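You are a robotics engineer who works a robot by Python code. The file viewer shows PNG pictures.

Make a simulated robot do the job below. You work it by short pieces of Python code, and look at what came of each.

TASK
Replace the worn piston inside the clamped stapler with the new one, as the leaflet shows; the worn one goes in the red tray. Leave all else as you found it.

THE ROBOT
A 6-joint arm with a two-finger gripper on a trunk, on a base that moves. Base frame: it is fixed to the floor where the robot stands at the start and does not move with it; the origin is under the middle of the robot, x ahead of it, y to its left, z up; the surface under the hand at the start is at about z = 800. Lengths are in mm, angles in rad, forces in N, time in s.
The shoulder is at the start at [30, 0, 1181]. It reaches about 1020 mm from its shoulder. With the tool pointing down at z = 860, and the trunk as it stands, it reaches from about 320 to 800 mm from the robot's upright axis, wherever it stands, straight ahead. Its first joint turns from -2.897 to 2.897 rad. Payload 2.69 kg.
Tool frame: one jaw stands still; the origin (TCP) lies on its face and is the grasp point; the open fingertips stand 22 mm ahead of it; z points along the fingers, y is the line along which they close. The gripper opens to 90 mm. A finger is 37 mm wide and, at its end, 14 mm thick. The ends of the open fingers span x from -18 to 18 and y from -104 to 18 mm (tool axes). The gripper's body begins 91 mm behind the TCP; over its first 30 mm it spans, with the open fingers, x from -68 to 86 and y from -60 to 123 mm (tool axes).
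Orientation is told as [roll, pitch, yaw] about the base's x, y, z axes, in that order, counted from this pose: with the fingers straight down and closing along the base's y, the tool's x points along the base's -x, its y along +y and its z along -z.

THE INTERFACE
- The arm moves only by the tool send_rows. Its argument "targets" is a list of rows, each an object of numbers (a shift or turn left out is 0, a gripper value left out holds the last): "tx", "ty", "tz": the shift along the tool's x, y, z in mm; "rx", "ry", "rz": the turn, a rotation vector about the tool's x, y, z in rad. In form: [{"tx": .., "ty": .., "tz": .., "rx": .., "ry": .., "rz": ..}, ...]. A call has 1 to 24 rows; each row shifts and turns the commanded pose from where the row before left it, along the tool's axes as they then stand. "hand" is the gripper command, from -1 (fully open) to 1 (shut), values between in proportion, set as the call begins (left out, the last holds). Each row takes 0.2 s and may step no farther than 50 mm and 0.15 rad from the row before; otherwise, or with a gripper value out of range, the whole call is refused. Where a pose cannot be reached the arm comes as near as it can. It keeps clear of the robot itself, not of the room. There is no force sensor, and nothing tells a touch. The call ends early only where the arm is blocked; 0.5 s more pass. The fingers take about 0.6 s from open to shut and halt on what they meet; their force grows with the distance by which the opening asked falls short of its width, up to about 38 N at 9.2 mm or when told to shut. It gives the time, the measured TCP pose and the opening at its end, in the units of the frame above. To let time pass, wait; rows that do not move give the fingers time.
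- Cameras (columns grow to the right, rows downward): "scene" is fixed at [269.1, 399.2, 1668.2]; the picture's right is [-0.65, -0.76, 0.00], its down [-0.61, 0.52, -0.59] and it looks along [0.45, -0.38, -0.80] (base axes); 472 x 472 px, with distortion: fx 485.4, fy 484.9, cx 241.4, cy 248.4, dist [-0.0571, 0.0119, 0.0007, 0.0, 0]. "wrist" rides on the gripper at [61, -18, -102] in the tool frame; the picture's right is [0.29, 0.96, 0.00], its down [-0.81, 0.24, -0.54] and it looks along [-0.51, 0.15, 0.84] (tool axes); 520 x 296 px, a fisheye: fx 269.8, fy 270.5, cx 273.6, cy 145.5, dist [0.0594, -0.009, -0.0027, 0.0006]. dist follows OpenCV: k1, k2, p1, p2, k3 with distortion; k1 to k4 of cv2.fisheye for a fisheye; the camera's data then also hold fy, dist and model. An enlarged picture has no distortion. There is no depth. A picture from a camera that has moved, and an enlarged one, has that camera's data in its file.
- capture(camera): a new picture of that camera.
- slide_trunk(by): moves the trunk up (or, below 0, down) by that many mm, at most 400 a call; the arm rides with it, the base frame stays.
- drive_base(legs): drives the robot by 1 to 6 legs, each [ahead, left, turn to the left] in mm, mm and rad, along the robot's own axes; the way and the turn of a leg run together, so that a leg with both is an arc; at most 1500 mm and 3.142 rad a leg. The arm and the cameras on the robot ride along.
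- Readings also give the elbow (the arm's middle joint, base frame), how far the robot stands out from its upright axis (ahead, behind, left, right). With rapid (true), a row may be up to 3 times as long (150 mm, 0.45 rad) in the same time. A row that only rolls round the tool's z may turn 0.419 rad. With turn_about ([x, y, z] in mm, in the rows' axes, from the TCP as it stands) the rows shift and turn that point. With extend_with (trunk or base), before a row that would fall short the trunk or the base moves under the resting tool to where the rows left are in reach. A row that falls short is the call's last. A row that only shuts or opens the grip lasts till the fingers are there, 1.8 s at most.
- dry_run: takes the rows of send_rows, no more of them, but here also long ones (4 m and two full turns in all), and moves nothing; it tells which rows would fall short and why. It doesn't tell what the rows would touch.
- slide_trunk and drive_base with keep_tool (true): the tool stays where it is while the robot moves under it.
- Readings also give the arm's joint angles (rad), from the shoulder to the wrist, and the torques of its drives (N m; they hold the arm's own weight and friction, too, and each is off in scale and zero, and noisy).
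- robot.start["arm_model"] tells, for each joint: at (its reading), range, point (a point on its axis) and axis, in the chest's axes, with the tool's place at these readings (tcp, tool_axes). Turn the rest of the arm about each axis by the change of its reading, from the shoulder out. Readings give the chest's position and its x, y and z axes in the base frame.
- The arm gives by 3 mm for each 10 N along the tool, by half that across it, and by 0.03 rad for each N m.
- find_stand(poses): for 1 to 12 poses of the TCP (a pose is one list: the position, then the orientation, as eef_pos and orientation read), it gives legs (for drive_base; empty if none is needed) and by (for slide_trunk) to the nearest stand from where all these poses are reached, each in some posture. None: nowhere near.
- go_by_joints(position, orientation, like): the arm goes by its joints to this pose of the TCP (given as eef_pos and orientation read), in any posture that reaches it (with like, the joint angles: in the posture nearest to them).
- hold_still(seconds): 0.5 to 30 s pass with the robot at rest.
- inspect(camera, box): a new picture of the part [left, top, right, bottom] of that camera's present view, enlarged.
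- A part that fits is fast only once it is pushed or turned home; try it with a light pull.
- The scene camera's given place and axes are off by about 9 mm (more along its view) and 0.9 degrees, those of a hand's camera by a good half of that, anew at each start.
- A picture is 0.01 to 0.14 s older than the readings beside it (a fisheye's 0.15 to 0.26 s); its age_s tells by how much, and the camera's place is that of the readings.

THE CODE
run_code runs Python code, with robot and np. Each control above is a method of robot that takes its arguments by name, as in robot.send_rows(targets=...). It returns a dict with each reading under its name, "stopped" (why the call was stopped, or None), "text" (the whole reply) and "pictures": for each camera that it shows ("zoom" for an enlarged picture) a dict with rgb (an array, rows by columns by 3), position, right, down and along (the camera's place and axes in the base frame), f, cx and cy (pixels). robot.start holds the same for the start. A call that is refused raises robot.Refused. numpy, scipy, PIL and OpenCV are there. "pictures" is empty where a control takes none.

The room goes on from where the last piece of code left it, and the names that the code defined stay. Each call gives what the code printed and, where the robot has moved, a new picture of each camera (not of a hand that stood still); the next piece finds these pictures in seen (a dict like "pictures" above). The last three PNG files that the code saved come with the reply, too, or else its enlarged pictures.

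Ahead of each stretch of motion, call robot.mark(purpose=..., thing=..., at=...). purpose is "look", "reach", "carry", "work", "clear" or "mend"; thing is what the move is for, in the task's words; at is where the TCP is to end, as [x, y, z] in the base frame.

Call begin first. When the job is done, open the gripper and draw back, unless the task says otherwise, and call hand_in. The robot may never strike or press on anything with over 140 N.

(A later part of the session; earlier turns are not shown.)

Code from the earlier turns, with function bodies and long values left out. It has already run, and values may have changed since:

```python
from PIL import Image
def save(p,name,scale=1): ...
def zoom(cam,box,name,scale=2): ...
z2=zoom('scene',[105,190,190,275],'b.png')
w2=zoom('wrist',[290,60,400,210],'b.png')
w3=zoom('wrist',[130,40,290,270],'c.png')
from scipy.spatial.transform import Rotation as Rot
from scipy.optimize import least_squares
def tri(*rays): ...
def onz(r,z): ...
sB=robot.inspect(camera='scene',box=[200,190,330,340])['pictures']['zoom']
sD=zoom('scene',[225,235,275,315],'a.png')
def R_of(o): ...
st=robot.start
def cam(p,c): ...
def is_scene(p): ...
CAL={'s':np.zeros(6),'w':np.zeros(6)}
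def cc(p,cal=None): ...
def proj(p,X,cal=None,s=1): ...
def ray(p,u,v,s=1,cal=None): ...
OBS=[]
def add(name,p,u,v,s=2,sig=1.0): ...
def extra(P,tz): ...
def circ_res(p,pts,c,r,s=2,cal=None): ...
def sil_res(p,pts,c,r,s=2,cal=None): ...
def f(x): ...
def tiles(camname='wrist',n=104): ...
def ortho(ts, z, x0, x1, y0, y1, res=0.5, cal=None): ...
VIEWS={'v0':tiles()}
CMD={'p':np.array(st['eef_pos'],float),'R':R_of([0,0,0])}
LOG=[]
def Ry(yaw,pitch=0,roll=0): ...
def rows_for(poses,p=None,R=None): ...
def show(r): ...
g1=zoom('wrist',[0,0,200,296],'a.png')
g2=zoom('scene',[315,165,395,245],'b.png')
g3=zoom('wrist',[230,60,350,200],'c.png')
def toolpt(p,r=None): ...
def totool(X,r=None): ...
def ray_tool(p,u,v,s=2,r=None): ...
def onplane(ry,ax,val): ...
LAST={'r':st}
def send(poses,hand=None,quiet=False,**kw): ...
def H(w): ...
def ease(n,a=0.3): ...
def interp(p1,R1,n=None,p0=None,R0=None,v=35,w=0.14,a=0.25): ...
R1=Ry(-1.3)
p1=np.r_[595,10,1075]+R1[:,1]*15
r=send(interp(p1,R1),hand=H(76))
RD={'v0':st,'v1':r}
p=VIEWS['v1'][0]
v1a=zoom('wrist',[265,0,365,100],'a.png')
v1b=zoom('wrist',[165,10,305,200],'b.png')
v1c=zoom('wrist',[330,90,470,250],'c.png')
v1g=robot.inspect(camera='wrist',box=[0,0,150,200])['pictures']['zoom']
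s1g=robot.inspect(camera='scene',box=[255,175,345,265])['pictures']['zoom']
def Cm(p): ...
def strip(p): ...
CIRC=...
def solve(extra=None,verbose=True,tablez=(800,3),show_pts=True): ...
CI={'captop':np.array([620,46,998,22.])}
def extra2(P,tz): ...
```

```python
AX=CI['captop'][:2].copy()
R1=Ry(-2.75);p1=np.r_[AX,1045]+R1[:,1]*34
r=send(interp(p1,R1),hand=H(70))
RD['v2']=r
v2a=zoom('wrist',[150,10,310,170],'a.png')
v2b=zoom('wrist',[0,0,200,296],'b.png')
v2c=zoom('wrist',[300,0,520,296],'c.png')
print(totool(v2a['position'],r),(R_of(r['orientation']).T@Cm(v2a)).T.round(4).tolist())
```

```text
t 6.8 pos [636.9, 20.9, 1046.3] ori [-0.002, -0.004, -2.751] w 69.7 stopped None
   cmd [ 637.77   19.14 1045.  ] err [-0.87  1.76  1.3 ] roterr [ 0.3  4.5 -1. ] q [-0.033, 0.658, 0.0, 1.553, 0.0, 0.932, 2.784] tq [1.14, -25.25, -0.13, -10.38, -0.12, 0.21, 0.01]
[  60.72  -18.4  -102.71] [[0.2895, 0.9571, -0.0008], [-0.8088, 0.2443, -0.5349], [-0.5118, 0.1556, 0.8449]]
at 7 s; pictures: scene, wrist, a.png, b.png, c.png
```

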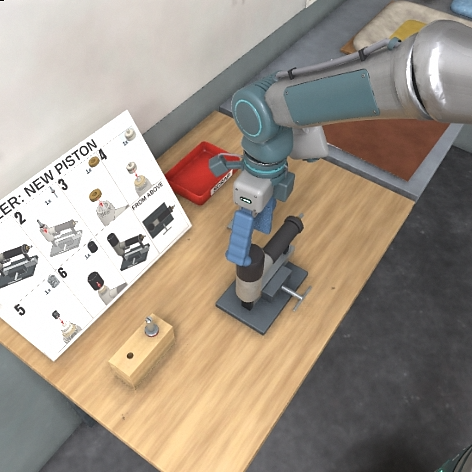

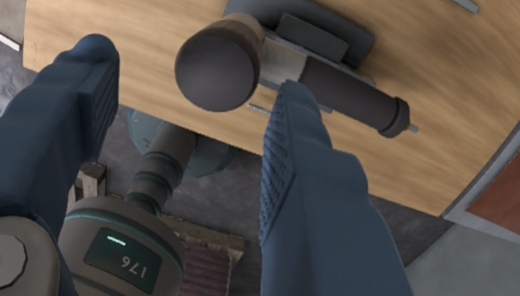

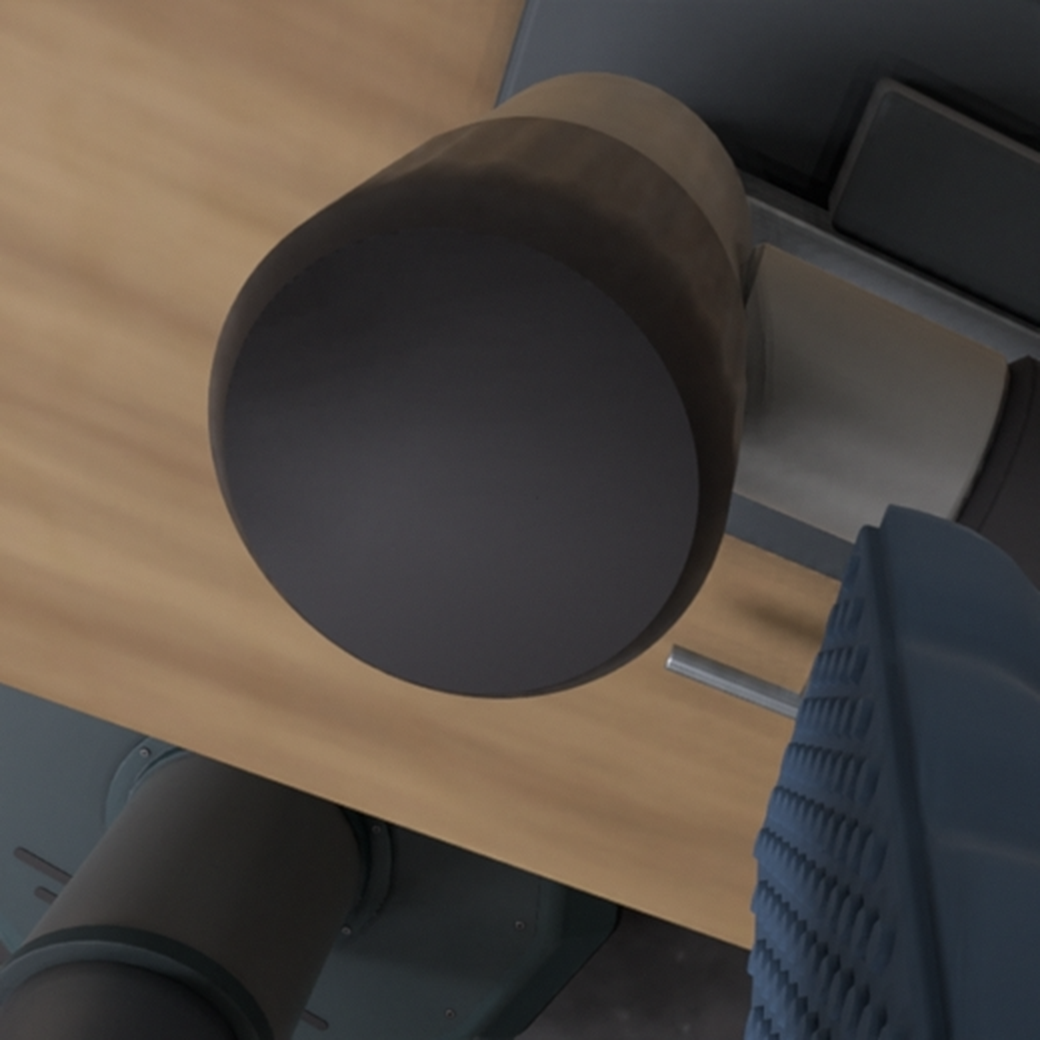

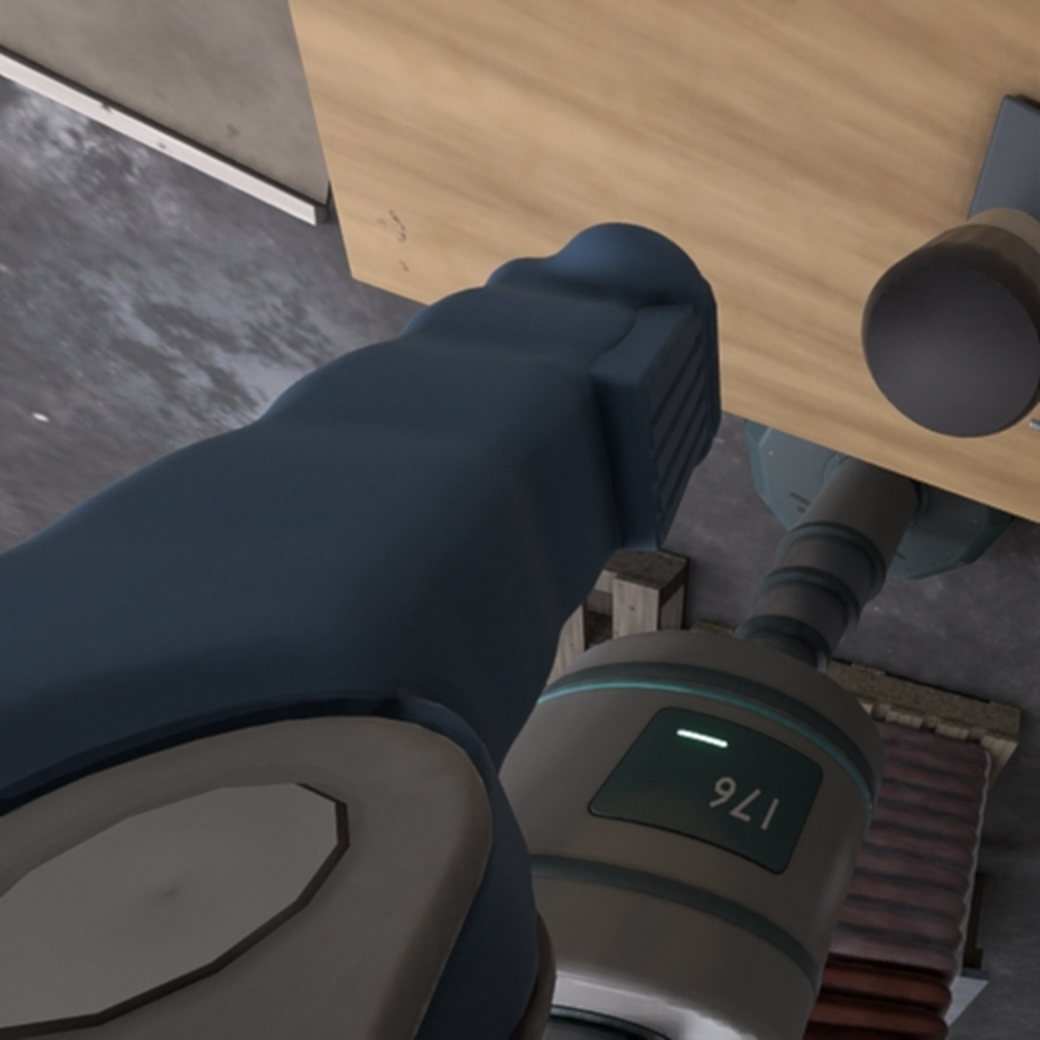

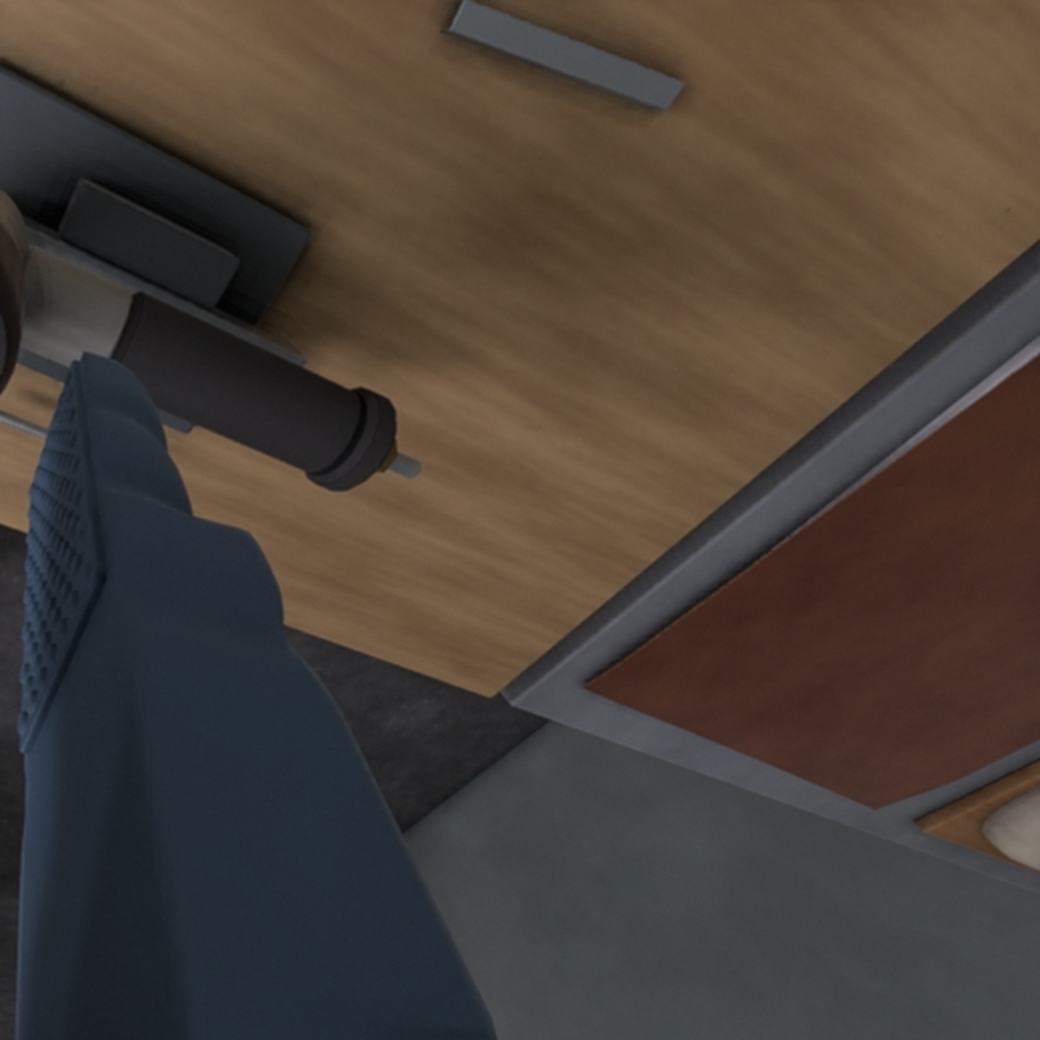

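```python
from scipy.ndimage import map_coordinates,gaussian_filter
def refine(p,pts,center,s=2,rng=5):
    g=gaussian_filter(p['rgb'].astype(float),(1,1,0));out=[]
    for u,v in pts:
        q=np.array([(u+.5)/s-.5,(v+.5)/s-.5]);n=np.array([u,v],float)-center;n/=np.linalg.norm(n);t=np.array([-n[1],n[0]])
        ds=np.arange(-rng,rng+.01,.1);pr=0
        for k in(-2,-1,0,1,2):
            xy=q+ds[:,None]*n+k*t
            pr=pr+np.stack([map_coordinates(g[...,c],[xy[:,1],xy[:,0]],order=3,prefilter=False) for c in range(3)],1)
        gr=np.linalg.norm(np.gradient(pr,axis=0),axis=1);q=q+ds[gr.argmax()]*n
        out.append(tuple((q+.5)*s-.5))
    return out
add('T2',v2a,670,659,sig=2);add('nip',v2c,419,468,sig=2);add('strip',v2c,457,17,sig=2)
add('pap',v2c,585,687);add('pap',g1,275,203)
pts=refine(v2a,[(698,490),(680,395),(640,328),(570,264),(480,231),(290,272),(232,375),(240,520),(330,640),(480,694),(600,668),(672,595)],np.array([460,460]),rng=3);print(np.round(pts))
CIRC.append(('captop',strip(v2a),pts,0.12))
CIRC[0]=('captop',strip(v1a),refine(v1a,CIRC[0][2],np.array([532,475]),rng=4),0.08)
CI['capbot']=np.array([624,50,944,25.])
CIRC.append(('capbot',strip(v2a),refine(v2a,[(500,119),(550,118),(620,141),(680,185),(722,240),(740,280)],np.array([540,330]),rng=3),0.12))
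CIRC.append(('capbot',strip(v1a),refine(v1a,[(420,53),(350,72),(280,110),(220,175),(170,260),(152,325)],np.array([430,370]),rng=4),0.12))
CIRC.append(('capbot',strip(sD),refine(sD,[(470,559),(380,536),(560,537),(330,494),(605,490)],np.array([470,420]),rng=3),0.2))
CIRC.append(('capbot',strip(w2),refine(w2,[(500,544),(420,565),(570,555)],np.array([520,700]),rng=3),0.15))
PT=solve(extra2)
```

```text
[[698. 490.]
 [679. 395.]
 [639. 329.]
 [568. 267.]
 [480. 235.]
 [294. 276.]
 [231. 374.]
 [234. 522.]
 [330. 641.]
 [480. 697.]
 [603. 673.]
 [670. 594.]]
scene [ 0.45  0.71 -1.06] [12.66 -1.59  2.6 ] wrist [0.01 0.51 0.14] [ 1.12  3.19 16.19] +- [0.11 0.09 0.17] [0.27 1.61 2.58] table 800.7464853278226 2.771953042853558 cost 55.87865357410054
{'capbot': array([623.89,  48.9 , 943.48,  24.73]), 'captop': array([623.84,  48.86, 996.57,  21.73])} [0.2  0.34 2.78 0.23 0.2  0.3  2.8  0.14]
L1 [909.07  47.44 882.93] [[-0.0, 0.0], [0.0, 0.0]]
L2 [885.77  41.81 843.04] [[0.0, 0.1], [0.1, 0.2]]
L3 [868.32 109.85 842.95] [[0.1, 0.3], [0.2, 0.3]]
L4 [873.55  13.87 808.92] [[-0.1, -0.6], [-0.4, -0.7]]
T1 [572.72 -78.14 828.25] [[0.2, -0.3], [-0.5, 0.4], [-0.1, -0.4]]
T2 [553.71 -12.08 828.27] [[-2.1, 0.3], [-0.5, -0.2], [0.1, -0.8], [0.8, 0.8]]
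blk1 [657.75 202.31 864.99] [[0.3, 0.1], [0.0, 0.5]]
blk2 [704.09 215.62 864.99] [[-0.2, -0.4], [0.3, -0.6]]
blk3 [625.39 315.6  864.98] [[-0.2, 0.0], [0.2, 0.1]]
blk4 [672.3  329.6  865.05] [[-0.2, 0.3], [-0.6, -0.3]]
blkb1 [657.77 202.19 800.82] [[-0.5, 0.3], [0.1, -0.3]]
blkb3 [625.44 315.97 800.68] [[1.3, -1.1], [0.3, -0.5]]
hole [657.15 294.46 864.97] [[0.2, 0.0], [0.1, 0.3]]
knot1 [ 550.01 -127.23  800.74] [[-0.5, 0.5], [0.5, 0.4], [0.1, 0.1]]
knot3 [ 576.83 -135.1   800.74] [[0.0, 0.3], [0.3, -0.2]]
lab1 [ 940.57 -170.49  827.35] [[0.1, -0.3], [0.4, -0.3]]
lab2 [916.76 -84.62 827.35] [[0.3, 1.0], [-0.6, -0.1], [0.8, 0.6]]
lab3 [918.21 -85.56 806.26] [[0.2, -0.2], [-0.1, -0.1], [0.2, -0.3]]
lab4 [ 942.57 -171.19  805.34] [[0.0, -0.1], [0.2, -0.2]]
leaf1 [873.56   4.39 802.29] [[-0.4, 0.4], [-0.1, -0.2], [-0.2, 0.4]]
nip [ 677.96 -141.86  913.2 ] [[-1.1, -0.7], [-0.0, -0.9], [-0.1, 0.3]]
pap [ 648.7  -504.2   804.57] [[-0.2, -0.1], [-0.1, 0.1]]
plate1 [ 607.09 -106.82  812.67] [[-0.5, -0.6], [1.5, 0.8], [-1.7, 0.8]]
plate2 [560.41  60.17 812.9 ] [[-0.4, 1.4], [-0.8, 0.1]]
ptop [673.27 237.31 909.87] [[-0.0, -0.0], [0.0, -0.0]]
strip [812.35 -58.51 803.48] [[1.4, 0.3], [-1.4, 1.1], [-1.0, -1.0]]
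captop [-0.01 -0.05 -0.11  0.52  0.    0.79 -0.1  -0.06]
captop [-0.05 -0.07 -0.03  0.06  0.54 -0.59]
captop [-0.07  0.04  0.08  0.1  -0.1   0.03 -0.07  0.3  -0.17  0.02  0.6  -0.26]
capbot [ 0.   -0.   -0.01 -0.04 -0.11  0.24]
capbot [ 0.36 -0.07 -0.04 -0.02 -0.03 -0.  ]
capbot [ 0.06 -0.03  0.03 -0.04  0.01]
capbot [ 0.    0.03 -0.05]
at 7 s; pictures: none, as the robot has not moved
```

```python
MOUNT_C=np.mean([R_of(RD[k]['orientation']).T@Cm(p) for k,p in (('v0',g3),('v1',v1a),('v2',v2a))],0)
U,_,Vt=np.linalg.svd(MOUNT_C);MOUNT_C=U@Vt
MOUNT_P=np.array([61,-18.3,-102.4])
def tool_from_cam(p):
    o,C=cam(p,np.zeros(6));R=C@MOUNT_C.T;return o-R@MOUNT_P,R
def ray_tool(p,u,v,s=2):
    o,d=ray(p,u,v,s);P,R=tool_from_cam(p);return (o-P)@R,d@R
print(ray_tool(g3,460,186)[0])
for uv in [(460,186),(540,865),(490,162),(325,580),(305,910)]:
    print(uv,onplane(ray_tool(g3,*uv),1,0),onplane(ray_tool(g3,*uv),0,18),onplane(ray_tool(g3,*uv),0,-18))
x,e=tri(ray(g3,490,162,2),ray(g2,310,822,2));P,R=tool_from_cam(g3);print((x-P)@R,e)
for q in [(18.5,0,22),(-18.5,0,22),(18.5,14,22),(-18.5,14,22)]: print(q,proj(g2,P+R@q,s=2),proj(g3,P+R@q,s=2))
save(s1g,'a.png',2)
s2g=zoom('scene',[210,190,295,275],'b.png')
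P,R=tool_from_cam(v1a)
for q in [(18.5,0,22),(-18.5,0,22),(18.5,14,22),(-18.5,14,22)]: print(q,proj(s1g,P+R@q,s=2))
```

```text
[ 50.44 -13.93 -90.44]
(460, 186) [19.66  0.    6.29] [18.    0.75 11.51] [-18.    17.05 124.64]
(540, 865) [ 19.8    0.   -49.37] [ 18.     0.82 -46.95] [-18.    17.19   1.29]
(490, 162) [23.43 -0.   -0.71] [18.    2.8  17.32] [-18.    21.37 136.88]
(325, 580) [-6.06  0.    7.84] [ 18.    -5.93 -34.01] [-18.     2.94  28.6 ]
(305, 910) [ -7.35   0.   -20.65] [ 18.    -6.11 -51.26] [-18.     2.57  -7.79]
[16.23  3.74 23.5 ] [0.1, 0.1]
(18.5, 0, 22) [342.4  811.52] [443.66 114.89]
(-18.5, 0, 22) [148.78 651.27] [279.9  624.26]
(18.5, 14, 22) [272.13 861.62] [664.83 181.4 ]
(-18.5, 14, 22) [ 78.65 699.17] [472.89 672.76]
(18.5, 0, 22) [134.59 634.27]
(-18.5, 0, 22) [260.42 486.42]
(18.5, 14, 22) [ 59.1  593.35]
(-18.5, 14, 22) [185.97 447.29]
at 7 s; pictures: a.png, b.png
```

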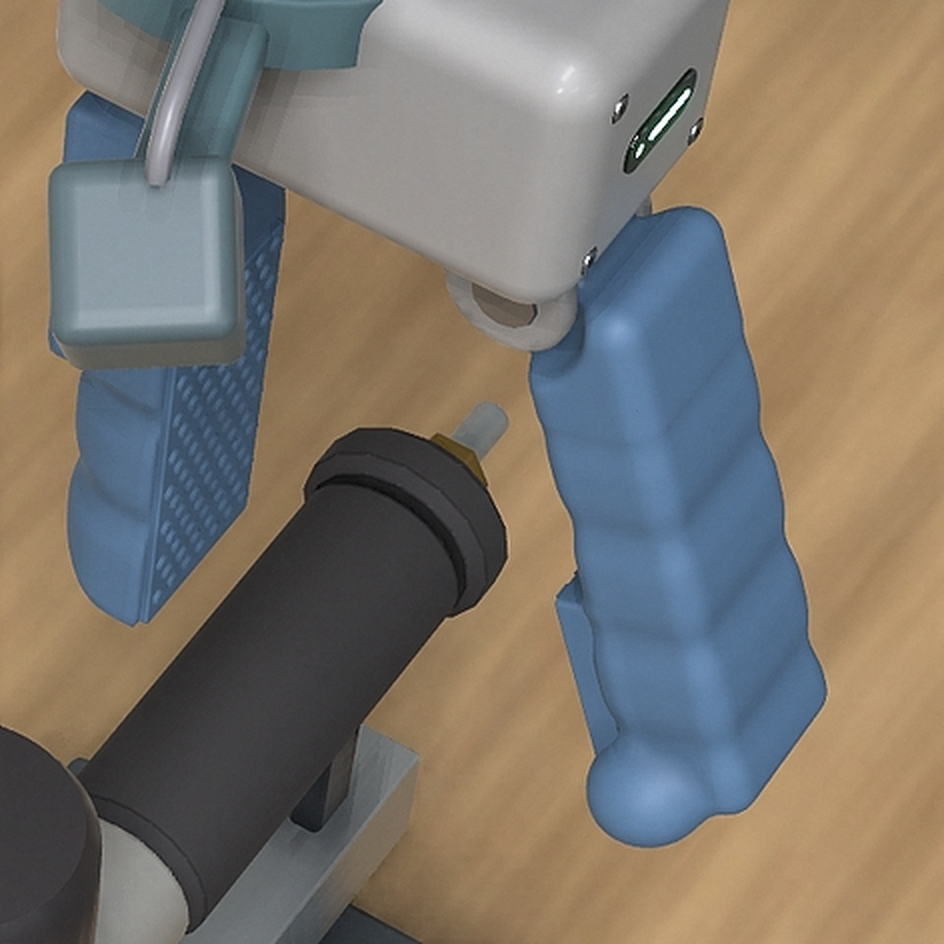

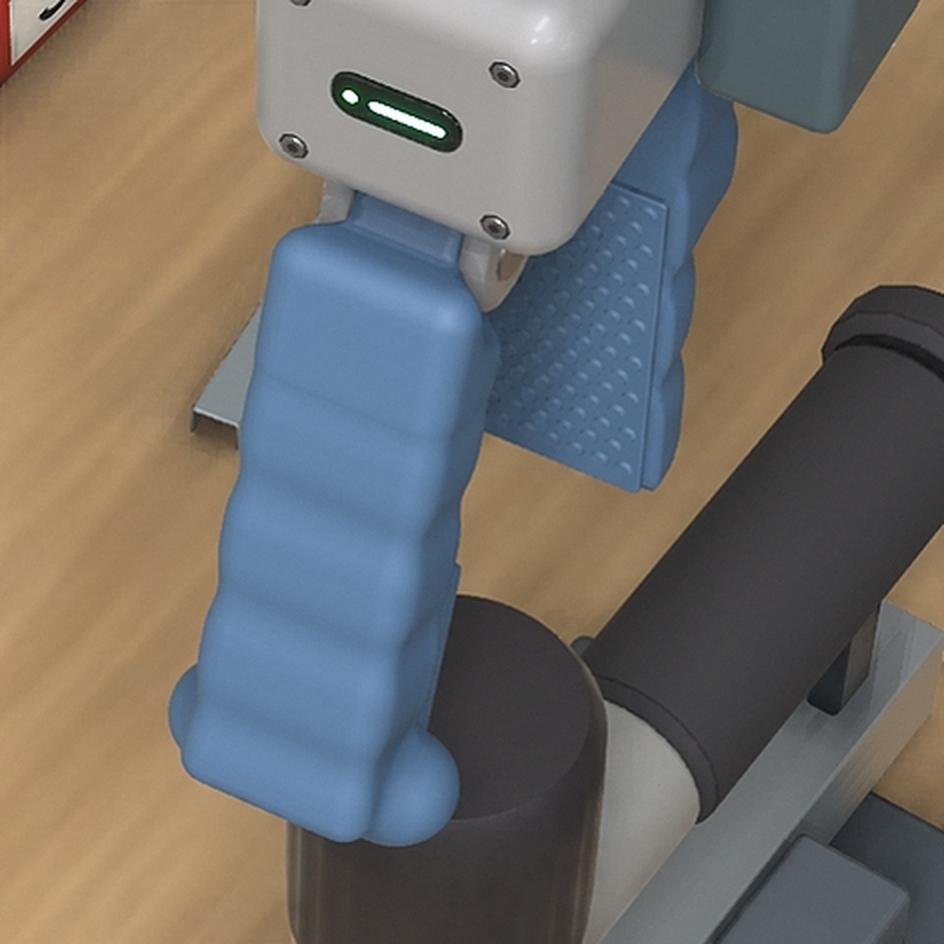

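```python
TP={'v0':tool_from_cam(g3),'v1':tool_from_cam(v1a),'v2':tool_from_cam(v2a)}
TOBS=[('padN',strip(s1g),'v1',(147,623),2),('padN',strip(s2g),'v2',(638,491),1.5),('padN',strip(g3),'v0',(460,186),2),
('tipN',strip(s1g),'v1',(134,626),2),('tipN',strip(s2g),'v2',(655,489),2),('tipN',strip(g3),'v0',(490,162),2),('tipN',strip(g2),'v0',(310,822),2),
('padB',strip(s2g),'v2',(665,207),1.5),('padB',strip(g3),'v0',(540,865),2.5),
('padF',strip(s1g),'v1',(247,505),2),('padF',strip(g3),'v0',(328,578),6)]
TI={'padN':np.array([17,0,21.]),'tipN':np.array([18,2,22.]),'padB':np.array([17,0,-45.]),'padF':np.array([-17,0,21.])}
def solve(extra=None,tablez=(800,5),show_pts=False):
    names=sorted({o[0] for o in OBS if sum(q[0]==o[0] for q in OBS)>1});obs=[o for o in OBS if o[0] in names]
    X0=np.array([tri(*[ray(o[1],*o[2]) for o in obs if o[0]==n])[0] for n in names])
    cn=sorted({c[0] for c in CIRC});nc=len(cn);tn=sorted(TI);nt=len(tn)
    def un(x): return {'s':x[:6],'w':x[6:12]},dict(zip(cn,x[13:13+4*nc].reshape(-1,4))),dict(zip(tn,x[13+4*nc:13+4*nc+3*nt].reshape(-1,3))),dict(zip(names,x[13+4*nc+3*nt:].reshape(-1,3)))
    def f(x):
        cal,Cc,T,P=un(x)
        r=[(proj(p,P[n],cal)-uv)/sg for n,p,uv,sg in obs]
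        r+=[circ_res(p,pts,Cc[n][:3],Cc[n][3],cal=cal)/sg for n,p,pts,sg in CIRC]
        r+=[(proj(p,TP[k][0]+TP[k][1]@T[n],cal,s=2)-uv)/2/sg for n,p,k,uv,sg in TOBS]
        r.append([(T['tipN'][2]-22)/.5,(T['padN'][0]+T['padF'][0])/.7,(T['padN'][1]-T['padF'][1])/.3,(T['padN'][2]-T['padF'][2])/.3,(T['padN'][1]-T['padB'][1])/.3,(T['padN'][1]-.5)/1])
        r.append(x[:3]/0.015);r.append(x[3:6]/np.array([8,8,15]));r.append(x[6:9]/0.008);r.append(x[9:12]/np.array([4,4,10]))
        r.append([(x[12]-tablez[0])/tablez[1]])
        if extra: r.append(extra(P,x[12]))
        return np.concatenate(r)
    s=least_squares(f,np.r_[CAL['s'],CAL['w'],800,np.concatenate([CI[n] for n in cn]),np.concatenate([TI[n] for n in tn]),X0.ravel()],x_scale='jac',loss='soft_l1',f_scale=1.5,max_nfev=60)
    x=s.x;cal,Cc,T,P=un(x);CAL.update(cal);CI.update(Cc);TI.update(T)
    sd=np.sqrt(np.diag(np.linalg.pinv(s.jac.T@s.jac)))
    print('scene',x[:3]*57.3,x[3:6],'wrist',x[6:9]*57.3,x[9:12],'+-',sd[6:9]*57.3,sd[9:12],'table',x[12],sd[12],'cost',s.cost);print(Cc,sd[13:13+4*nc]);print(T)
    print([(n,k,(proj(p,TP[k][0]+TP[k][1]@T[n],s=2)-uv).round(0).tolist()) for n,p,k,uv,sg in TOBS])
    if show_pts:
        for n in names: print(n,P[n],[ (proj(p,P[n])-uv).round(1).tolist() for m,p,uv,sg in obs if m==n])
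    return P
PT=solve(extra2,show_pts=True)
print(ray_tool(g3,460,186)[0])
```

```text
scene [ 0.79  0.94 -1.1 ] [9.07 0.06 4.09] wrist [-0.09  0.5   0.12] [ 1.2   6.26 10.72] +- [0.12 0.09 0.17] [0.29 0.76 1.45] table 809.0875822864281 2.8346473447379608 cost 326.6754030903171
{'capbot': array([623.94,  48.94, 949.98,  24.75]), 'captop': array([ 623.87,   48.9 , 1002.64,   21.76])} [0.21 0.37 1.67 0.25 0.22 0.33 1.54 0.15]
{'padB': array([  0.62,   8.61, -29.94]), 'padF': array([-24.15,   5.47,  34.72]), 'padN': array([ 7.68,  5.47, 34.88]), 'tipN': array([14.49,  4.04, 22.07])}
[('padN', 'v1', [-7.0, 23.0]), ('padN', 'v2', [-128.0, -6.0]), ('padN', 'v0', [2.0, 15.0]), ('tipN', 'v1', [-4.0, -0.0]), ('tipN', 'v2', [-185.0, -67.0]), ('tipN', 'v0', [-9.0, 3.0]), ('tipN', 'v0', [-5.0, 9.0]), ('padB', 'v2', [-82.0, 2.0]), ('padB', 'v0', [-4.0, 2.0]), ('padF', 'v1', [-1.0, 15.0]), ('padF', 'v0', [9.0, -5.0])]
L1 [905.95  47.49 892.02] [[0.0, -0.2], [-0.1, -0.2]]
L2 [882.75  41.82 852.72] [[0.0, 0.1], [0.0, 0.1]]
L3 [865.57 109.23 852.28] [[0.0, 0.0], [0.0, 0.0]]
L4 [870.43  14.11 819.38] [[-0.1, -0.5], [-0.4, -0.7]]
T1 [572.92 -77.93 835.87] [[0.9, 0.2], [-0.3, 0.9], [0.1, -0.3]]
T2 [553.99 -12.03 835.88] [[-1.4, 0.8], [-0.2, 0.3], [0.3, -0.8], [0.9, 1.0]]
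blk1 [657.16 201.19 873.08] [[0.5, -0.2], [0.3, 0.7]]
blk2 [703.12 214.34 873.06] [[-0.2, -0.7], [0.5, -0.8]]
blk3 [624.9  313.58 873.07] [[-0.1, 0.1], [-0.0, 0.1]]
blk4 [671.36 327.39 873.16] [[-0.4, 0.3], [-0.8, -0.7]]
blkb1 [657.24 200.94 809.24] [[-0.8, 0.9], [0.2, -0.3]]
blkb3 [625.02 313.8  809.19] [[0.9, -0.2], [-0.0, -0.5]]
hole [656.41 292.62 873.06] [[0.1, -0.0], [0.1, 0.2]]
knot1 [ 550.37 -126.64  809.08] [[-0.4, 0.7], [0.7, 0.8], [0.7, 0.4]]
knot3 [ 576.83 -134.62  809.08] [[-0.3, 0.4], [0.5, 0.1]]
lab1 [ 938.36 -169.98  836.46] [[0.0, -0.2], [0.2, -0.2]]
lab2 [914.47 -84.23 836.46] [[-0.0, 1.1], [-0.3, 0.0], [0.3, 1.0]]
lab3 [915.8  -85.15 815.69] [[-0.2, 0.1], [0.2, 0.0], [-0.2, 0.2]]
lab4 [ 940.21 -170.65  814.82] [[-0.0, 0.0], [-0.0, 0.0]]
leaf1 [871.51   4.23 811.46] [[-0.8, 0.5], [0.2, -0.2], [-0.6, 0.8]]
nip [ 678.11 -141.72  919.73] [[-0.7, -0.8], [0.2, -0.8], [0.0, 0.2]]
pap [ 648.65 -503.12  811.98] [[-0.2, -0.1], [-0.1, 0.1]]
plate1 [ 607.24 -106.57  820.37] [[-0.1, -0.2], [1.5, 1.2], [-1.6, 1.0]]
plate2 [560.64  59.8  820.59] [[0.3, 2.0], [-0.8, 0.7]]
ptop [672.54 236.21 917.35] [[-0.1, -0.3], [0.1, -0.4]]
strip [811.34 -58.32 811.83] [[0.9, 0.6], [-1.2, 1.2], [-0.6, -0.6]]
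[ 50.79 -13.96 -96.7 ]
at 7 s; pictures: none, as the robot has not moved
```

```python
TOBS=[('padN',strip(s1g),'v1',(147,623),2),('padF',strip(s2g),'v2',(638,491),1.5),('padN',strip(g3),'v0',(460,186),2),
('tipN',strip(s1g),'v1',(134,626),2),('tipN',strip(g3),'v0',(490,162),2),('tipN',strip(g2),'v0',(310,822),3),
('padBF',strip(s2g),'v2',(665,207),1.5),('padB',strip(g3),'v0',(540,865),2.5),('tipF',strip(s2g),'v2',(655,489),2),
('padF',strip(s1g),'v1',(247,505),2),('padF',strip(g3),'v0',(328,578),8)]
TI={'padN':np.array([17,0,21.]),'tipN':np.array([18,2,22.]),'tipF':np.array([-18,2,22.]),'padB':np.array([17,0,-45.]),'padBF':np.array([-17,0,-45.]),'padF':np.array([-17,0,21.])}
import inspect as _i
def tcon(T):
    m=np.array([-1,1,1])
    return np.r_[(T['tipN'][2]-22)/.5,(T['padN']*m-T['padF'])/.4,(T['tipN']*m-T['tipF'])/.4,(T['padB']*m-T['padBF'])/.4,(T['padN'][1]-T['padB'][1])/.3,(T['padN'][1]-.5)/1]
def solve(extra=None,tablez=(800,5),show_pts=False):
    names=sorted({o[0] for o in OBS if sum(q[0]==o[0] for q in OBS)>1});obs=[o for o in OBS if o[0] in names]
    X0=np.array([tri(*[ray(o[1],*o[2]) for o in obs if o[0]==n])[0] for n in names])
    cn=sorted({c[0] for c in CIRC});nc=len(cn);tn=sorted(TI);nt=len(tn)
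    def un(x): return {'s':x[:6],'w':x[6:12]},dict(zip(cn,x[13:13+4*nc].reshape(-1,4))),dict(zip(tn,x[13+4*nc:13+4*nc+3*nt].reshape(-1,3))),dict(zip(names,x[13+4*nc+3*nt:].reshape(-1,3)))
    def f(x):
        cal,Cc,T,P=un(x)
        r=[(proj(p,P[n],cal)-uv)/sg for n,p,uv,sg in obs]
        r+=[circ_res(p,pts,Cc[n][:3],Cc[n][3],cal=cal)/sg for n,p,pts,sg in CIRC]
        r+=[(proj(p,TP[k][0]+TP[k][1]@T[n],cal,s=2)-uv)/2/sg for n,p,k,uv,sg in TOBS]
        r.append(tcon(T))
        r.append(x[:3]/0.015);r.append(x[3:6]/np.array([8,8,15]));r.append(x[6:9]/0.008);r.append(x[9:12]/np.array([4,4,10]))
        r.append([(x[12]-tablez[0])/tablez[1]])
        if extra: r.append(extra(P,x[12]))
        return np.concatenate(r)
    s=least_squares(f,np.r_[CAL['s'],CAL['w'],800,np.concatenate([CI[n] for n in cn]),np.concatenate([TI[n] for n in tn]),X0.ravel()],x_scale='jac',loss='soft_l1',f_scale=1.5,max_nfev=60)
    x=s.x;cal,Cc,T,P=un(x);CAL.update(cal);CI.update(Cc);TI.update(T)
    sd=np.sqrt(np.diag(np.linalg.pinv(s.jac.T@s.jac)))
    print('scene',x[:3]*57.3,x[3:6],'wrist',x[6:9]*57.3,x[9:12],'+-',sd[6:9]*57.3,sd[9:12],'table',x[12],sd[12],'cost',s.cost);print(Cc,sd[13:13+4*nc]);print(T)
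    print([(n,k,(proj(p,TP[k][0]+TP[k][1]@T[n],s=2)-uv).round(0).tolist()) for n,p,k,uv,sg in TOBS])
    if show_pts:
        for n in names: print(n,P[n],[ (proj(p,P[n])-uv).round(1).tolist() for m,p,uv,sg in obs if m==n])
    return P
PT=solve(extra2,show_pts=True)
print(ray_tool(g3,460,186)[0])
```

```text
scene [ 0.39  0.8  -1.23] [10.51 -2.91 -4.86] wrist [0.   0.59 0.04] [ 0.84  3.67 14.22] +- [0.11 0.09 0.17] [0.29 0.64 1.26] table 800.7510600344885 2.3223496931424896 cost 65.50474753939011
{'capbot': array([623.8 ,  49.35, 944.57,  25.03]), 'captop': array([623.7 ,  49.28, 997.21,  21.92])} [0.21 0.35 1.33 0.24 0.21 0.31 1.23 0.14]
{'padB': array([ 14.86,   2.11, -43.83]), 'padBF': array([-14.99,   1.89, -43.6 ]), 'padF': array([-15.06,   1.83,  22.46]), 'padN': array([14.64,  2.03, 22.37]), 'tipF': array([-16.92,   3.33,  22.11]), 'tipN': array([16.64,  3.34, 22.02])}
[('padN', 'v1', [-7.0, -3.0]), ('padF', 'v2', [-2.0, -1.0]), ('padN', 'v0', [-3.0, -3.0]), ('tipN', 'v1', [-8.0, -3.0]), ('tipN', 'v0', [-2.0, -2.0]), ('tipN', 'v0', [0.0, 3.0]), ('padBF', 'v2', [-0.0, -3.0]), ('padB', 'v0', [-2.0, -2.0]), ('tipF', 'v2', [-4.0, -3.0]), ('padF', 'v1', [-6.0, -1.0]), ('padF', 'v0', [-7.0, 2.0])]
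L1 [910.6   48.52 883.19] [[0.0, -0.0], [-0.0, -0.1]]
L2 [886.91  42.83 843.29] [[0.0, 0.1], [0.0, 0.1]]
L3 [869.4  111.23 842.97] [[0.0, 0.1], [0.1, 0.1]]
L4 [874.28  14.8  809.44] [[-0.1, -0.7], [-0.4, -0.9]]
T1 [572.48 -78.54 828.37] [[-0.5, -0.1], [-0.7, 0.1], [-0.2, -0.4]]
T2 [553.32 -12.16 828.35] [[-2.7, 0.2], [-0.7, -0.4], [0.2, -0.6], [0.5, 1.0]]
blk1 [657.55 203.97 865.03] [[0.3, 0.1], [-0.0, 0.3]]
blk2 [704.15 217.47 865.04] [[-0.2, -0.5], [0.2, -0.7]]
blk3 [624.78 318.03 865.01] [[-0.1, -0.1], [0.3, -0.0]]
blk4 [671.94 332.22 865.09] [[-0.2, 0.2], [-0.5, -0.4]]
blkb1 [657.49 203.82 800.72] [[-0.9, -0.2], [0.3, -0.4]]
blkb3 [624.75 318.35 800.54] [[0.9, -1.7], [0.6, -0.5]]
hole [656.78 296.8  865.01] [[0.1, -0.1], [0.2, 0.2]]
knot1 [ 549.7  -128.02  800.74] [[-0.8, 0.7], [0.3, 0.1], [-0.7, 0.2]]
knot3 [ 576.81 -135.63  800.75] [[0.2, 0.2], [0.2, -0.3]]
lab1 [ 941.75 -170.32  828.26] [[-0.0, -0.2], [0.2, -0.2]]
lab2 [917.67 -84.   828.26] [[0.3, 1.0], [-0.5, 0.0], [0.7, 0.6]]
lab3 [919.07 -84.93 807.11] [[0.1, -0.2], [-0.1, -0.0], [0.1, -0.2]]
lab4 [ 943.42 -170.85  806.49] [[0.0, -0.0], [0.0, -0.0]]
leaf1 [874.45   5.21 802.62] [[-0.5, 0.3], [-0.1, -0.3], [-0.3, 0.4]]
nip [ 678.59 -142.34  913.99] [[-1.6, -0.4], [-0.4, -0.7], [-0.2, 0.5]]
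pap [ 650.04 -506.23  804.82] [[-0.4, -0.2], [-0.2, 0.3]]
plate1 [ 607.   -107.22  813.04] [[-1.1, -0.6], [1.2, 0.5], [-2.0, 0.9]]
plate2 [559.79  60.56 813.24] [[-0.6, 1.0], [-0.7, -0.1]]
ptop [673.22 239.32 910.18] [[0.0, 0.0], [-0.0, 0.0]]
strip [813.58 -58.32 803.46] [[0.9, 0.1], [-1.7, 1.2], [-1.2, -0.8]]
[ 50.99 -14.38 -92.36]
at 7 s; pictures: none, as the robot has not moved
```

```python
def ray_tool_s(p,u,v,k,s=2):
    o,d=ray(p,u,v,s);P,R=TP[k];return (o-P)@R,d@R
print('padback v0',tri(ray_tool(g1,493,364),ray_tool_s(g2,735,297,'v0')))
for nm,p,uvs in [('v0',g1,[(493,364),(530,282),(535,548),(572,410)]),('v2',v2b,[(641,380),(697,310),(660,548),(720,412)])]:
    for uv in uvs: print(nm,uv,onplane(ray_tool(p,*uv),0,15),onplane(ray_tool(p,*uv),0,-15))
for uv in [(735,297),(763,372),(603,215),(615,285),(818,352)]: print('g2',uv,onplane(ray_tool_s(g2,*uv,'v0'),0,15),onplane(ray_tool_s(g2,*uv,'v0'),0,-15))
for uv in [(557,598),(597,750),(645,787),(505,298),(745,810),(826,695)]: print('s1g',uv,onplane(ray_tool_s(s1g,*uv,'v1'),0,15),onplane(ray_tool_s(s1g,*uv,'v1'),0,-15))
print('pivot',tri(ray_tool(g1,172,886),ray_tool_s(s1g,505,298,'v1')))
save(v1g,'a.png',2)
```

```text
padback v0 (array([ 11.7 , -72.07, -29.25]), [0.7, 0.7])
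v0 (493, 364) [ 15.   -66.99 -33.84] [ -15.   -110.84   14.95]
v0 (530, 282) [ 15.   -80.03 -11.2 ] [ -15.   -134.76   56.46]
v0 (535, 548) [ 15.   -45.78 -57.77] [-15.   -71.95 -28.94]
v0 (572, 410) [ 15.   -56.28 -38.65] [-15.   -91.2    6.12]
v2 (641, 380) [ 15.   -55.5  -29.31] [-15.   -89.78  23.25]
v2 (697, 310) [ 15.   -62.48  -4.81] [ -15.   -102.58   68.16]
v2 (660, 548) [ 15.   -38.72 -55.02] [-15.   -59.01 -23.9 ]
v2 (720, 412) [ 15.   -45.74 -31.87] [-15.   -71.87  18.56]
g2 (735, 297) [ 15.   -65.86 -36.89] [ -15.   -124.14   25.14]
g2 (763, 372) [ 15.   -81.23 -11.94] [ -15.   -141.26   52.9 ]
g2 (603, 215) [ 15.   -24.84 -78.2 ] [-15.   -78.51 -20.83]
g2 (615, 285) [ 15.   -33.44 -60.02] [-15.   -88.07  -0.6 ]
g2 (818, 352) [ 15.   -95.05  -6.92] [ -15.   -156.63   58.49]
s1g (557, 598) [ 15.   -65.16 -32.2 ] [-15.   -53.94   5.9 ]
s1g (597, 750) [ 15.   -76.33  -4.65] [-15.   -65.87  35.32]
s1g (645, 787) [ 15.   -84.88  -2.21] [-15.   -75.    37.92]
s1g (505, 298) [ 15.   -48.54 -85.34] [-15.   -36.2  -50.82]
s1g (745, 810) [  15.   -100.43   -8.76] [-15.   -91.59  30.93]
s1g (826, 695) [  15.   -107.2   -41.08] [-15.   -98.82  -3.58]
pivot (array([ 10.03, -46.58, -79.1 ]), [0.4, 0.4])
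at 7 s; pictures: a.png
```

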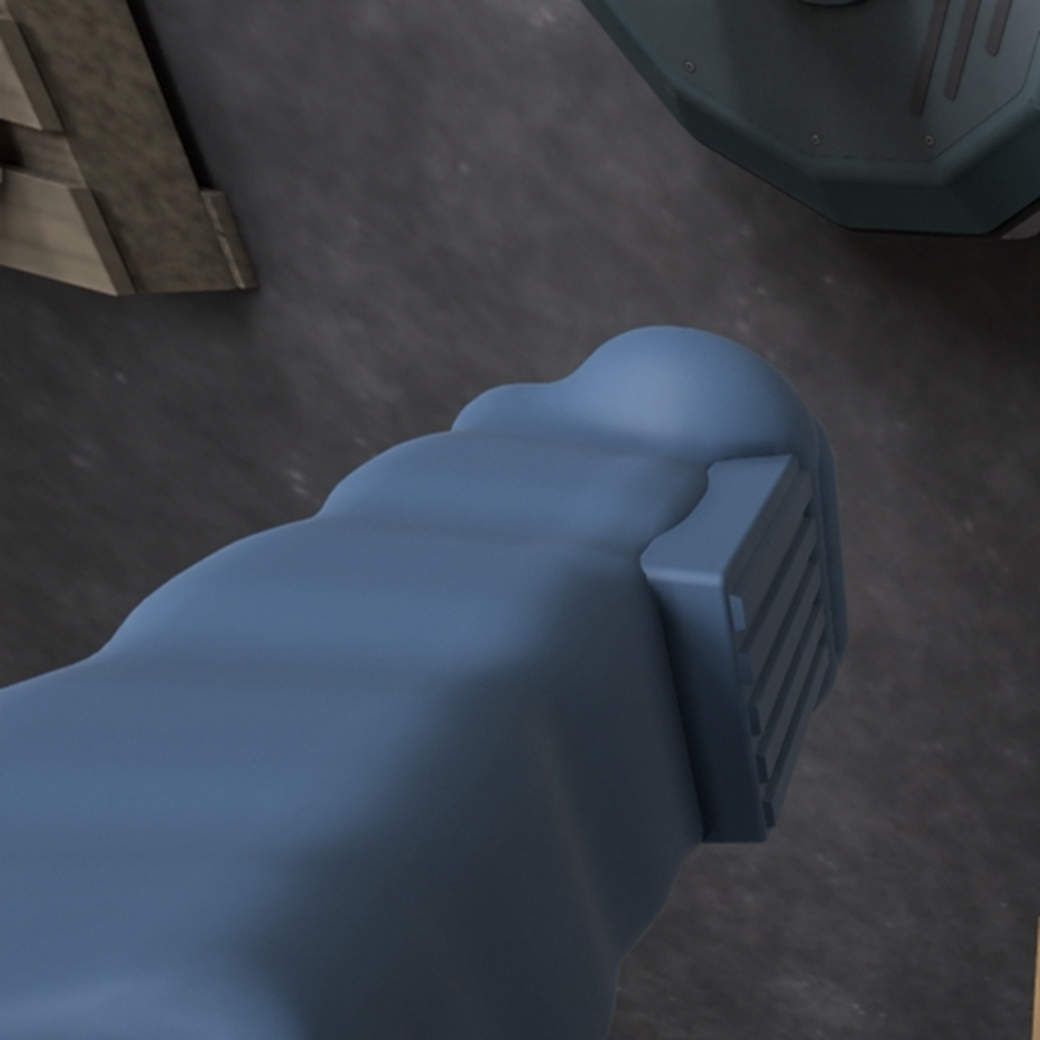

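```python
def dist_ray(ry,c):
    o,d=ry;return np.linalg.norm(np.cross(c-o,d))
data={0:[(ray_tool_s(g2,*uv,'v0'),1) for uv in [(872,345),(860,378),(830,400),(800,405)]]+[(ray_tool(g1,*uv),1) for uv in [(415,185),(370,195),(480,203),(520,240)]],
1:[(ray_tool_s(s1g,*uv,'v1'),1) for uv in [(587,790),(600,752),(610,830),(650,847),(685,836)]]+[(ray_tool(v1g,*uv),1) for uv in [(670,326),(620,340),(730,340),(790,385)]],
2:[(ray_tool_s(s2g,*uv,'v2'),-1) for uv in [(458,795),(445,750),(440,830),(405,845)]]+[(ray_tool_s(s2g,*uv,'v2'),1) for uv in [(169,712),(178,680),(182,743)]]+[(ray_tool(v2b,*uv),1) for uv in [(615,223),(575,240),(670,240),(700,275)]]}
def f(x):
    hx,r=x[:2];return np.array([dist_ray(ry,np.array([sg*hx,x[2+2*k],x[3+2*k]]))-r for k in data for ry,sg in data[k]])
s=least_squares(f,[12,9,-99,0,-85,5,-79,8]);print(s.x,s.fun)
print(tri(ray_tool(g1,172,886),ray_tool_s(s1g,505,298,'v1')))
for nm,p,a,b in [('v0',g1,(493,364),(535,548)),('v1',v1g,(724,578),(767,840)),('v2',v2b,(641,380),(660,548))]:
    def f(x): return np.r_[np.cross(np.array([x[0],x[1],x[2]])-ray_tool(p,*a)[0],ray_tool(p,*a)[1]),np.cross(np.array([-x[0],x[1],x[2]])-ray_tool(p,*b)[0],ray_tool(p,*b)[1])]
    print(nm,'pad back',least_squares(f,[12,-70,-29]).x)
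for nm,p,a in [('v0',g1,(530,282)),('v1',v1g,(795,457)),('v2',v2b,(697,310))]: print(nm,'pad front',onplane(ray_tool(p,*a),0,12.5))
```

```text
[ 13.05   8.7  -94.59  -6.73 -83.8    1.8  -76.88   5.57] [ 0.4   0.12 -0.32 -0.43  0.02 -0.38  0.44  0.32 -0.77 -0.32 -1.36 -0.32  0.56 -0.51 -1.3   0.16  1.    1.06  0.41  1.02  0.42  0.6   0.64 -0.11
 -0.5  -0.16 -0.56 -0.13]
(array([ 10.03, -46.58, -79.1 ]), [0.4, 0.4])
v0 pad back [ 13.   -70.06 -30.73]
v1 pad back [ 12.98 -61.36 -27.3 ]
v2 pad back [ 13.06 -57.71 -25.91]
v0 pad front [ 12.5  -84.59  -5.56]
v1 pad front [ 12.5  -73.09   0.64]
v2 pad front [ 12.5  -65.82   1.27]
at 7 s; pictures: none, as the robot has not moved
```

```python
cm=[(np.array(st['eef_pos']),R_of([0,0,0]))]+[(l[1],l[2]) for l in LOG]
for k,(p,R) in zip(('v0','v1','v2'),cm):
    print(k,'cam-cmd',TP[k][0]-p,Rot.from_matrix(TP[k][1]@R.T).as_rotvec()*1000,'read-cmd',np.array(RD[k]['eef_pos'])-p,Rot.from_matrix(R_of(RD[k]['orientation'])@R.T).as_rotvec()*1000)
am=st['arm_model']
def fk(r):
    q=np.array(r['joint angles'])-np.array(am['at']);p=np.array(am['tcp']);R=np.array(am['tool_axes']).T
    for i in range(6,-1,-1):
        a=np.array(am['axis'][i])
        if not a.any():continue
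        Q=Rot.from_rotvec(a/np.linalg.norm(a)*q[i]).as_matrix();c=np.array(am['point'][i]);p=c+Q@(p-c);R=Q@R
    A=np.array(r['chest axes']).T
    return np.array(r['chest position'])+A@p,A@R
for k in RD: print(k,fk(RD[k])[0]-TP[k][0])
a=robot.capture(camera='wrist');print(a['text']);print(a['pictures']['wrist']['position'],v2a['position'],seen['wrist']['position'])
```

```text
v0 cam-cmd [ 0.25 -1.13  0.91] [ 0.54  1.71 -1.44] read-cmd [0. 0. 0.] [-1.  1. -1.]
v1 cam-cmd [-1.43  0.44  0.74] [4.53 0.42 2.08] read-cmd [-1.55 -0.61  0.7 ] [ 6.32 -0.32  1.99]
v2 cam-cmd [-1.09  1.79  1.55] [ 0.96  3.85 -0.65] read-cmd [-0.87  1.76  1.3 ] [ 0.32  4.46 -1.  ]
v0 [-4.59  0.73  2.7 ]
v1 [-4.44 -1.21  2.84]
v2 [-2.92  0.02  1.48]
taken
[ 686.5   61.  1148.8] [ 686.5   61.  1148.8] [ 686.5   61.  1148.8]
at 7 s; pictures: none, as the robot has not moved
```

```python
AX=(CI['captop'][:2]+CI['capbot'][:2])/2
def meas(r=None):
    r=r or LAST['r']
    p=r['pictures'].get('wrist') if r.get('pictures') else None
    if p is None: p=robot.capture(camera='wrist')['pictures']['wrist']
    P,R=tool_from_cam(p);P2=np.array(r['eef_pos']);R2=R_of(r['orientation'])
    return P+0.3*(P2-P),R@Rot.from_rotvec(0.3*Rot.from_matrix(R.T@R2).as_rotvec()).as_matrix()
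def err(r=None):
    P,R=meas(r);return P-CMD['p'],Rot.from_matrix(R@CMD['R'].T).as_rotvec()
def rep(r=None):
    P,R=meas(r);e,w=err(r);print('   meas',P,'err',e,'rot mrad',w*1000,' axis in tool',(np.r_[AX,P[2]]-P)@R)
def spline(way,R1=None,v=30,w=0.13,a=0.25,n=None,Rs=None):
    # smooth path through corner points (quadratic blends), orientation slerped along the way
    pts=[CMD['p']]+[np.asarray(q,float) for q in way];dense=[pts[0]]
    for i in range(1,len(pts)-1):
        A,B,C=pts[i-1],pts[i],pts[i+1];la=np.linalg.norm(B-A);lc=np.linalg.norm(C-B);b=min(la/2,lc/2,BL[0])
        s0=B+(A-B)/la*b;s1=B+(C-B)/lc*b
        dense+=[(1-t)**2*s0+2*t*(1-t)*B+t*t*s1 for t in np.linspace(0,1,12)]
    dense.append(pts[-1]);dense=np.array(dense);L=np.r_[0,np.cumsum(np.linalg.norm(np.diff(dense,axis=0),axis=1)+1e-9)]
    R0=CMD['R'];R1=R0 if R1 is None else R1;rv=Rot.from_matrix(R0.T@R1).as_rotvec();lo,hi=Rs or (0,1)
    def mk(n):
        out=[]
        for s in ease(n,a):
            u=np.clip((s-lo)/(hi-lo),0,1)
            out.append((np.array([np.interp(s*L[-1],L,dense[:,k]) for k in range(3)]),R0@Rot.from_rotvec(rv*u).as_matrix()))
        return out
    if n: return mk(n)
    n=2
    while True:
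        o=mk(n);rw=rows_for(o)
        if max(np.linalg.norm([q['tx'],q['ty'],q['tz']]) for q in rw)<=v and max(np.linalg.norm([q['rx'],q['ry'],q['rz']]) for q in rw)<=w: return o
        n+=1
BL=[30]
e,w=err();R1=CMD['R'];yv=R1[:,1]
r=send(spline([np.r_[AX,990]+yv*30-e,np.r_[AX,974]+yv*25.5-e],v=20),hand=H(66));rep()
v3a=zoom('wrist',[90,10,370,290],'a.png')
s3=zoom('scene',[205,215,295,305],'b.png')
```

```text
t 8.2 pos [632.4, 22.8, 975.0] ori [-0.002, -0.009, -2.748] w 65.3 stopped None
   cmd [634.5   23.97 972.52] err [-2.1  -1.17  2.48] roterr [-1.6  9.1  2. ] q [-0.038, 0.754, 0.0, 1.595, 0.0, 0.796, 2.789] tq [1.2, -26.26, -0.09, -9.21, -0.03, 0.04, 0.08]
   meas [631.69  24.14 976.02] err [-2.82  0.18  3.49] rot mrad [-0.19  7.94 -0.45]  axis in tool [  2.26 -26.3    0.06]
at 8 s; pictures: scene, wrist, a.png, b.png
```

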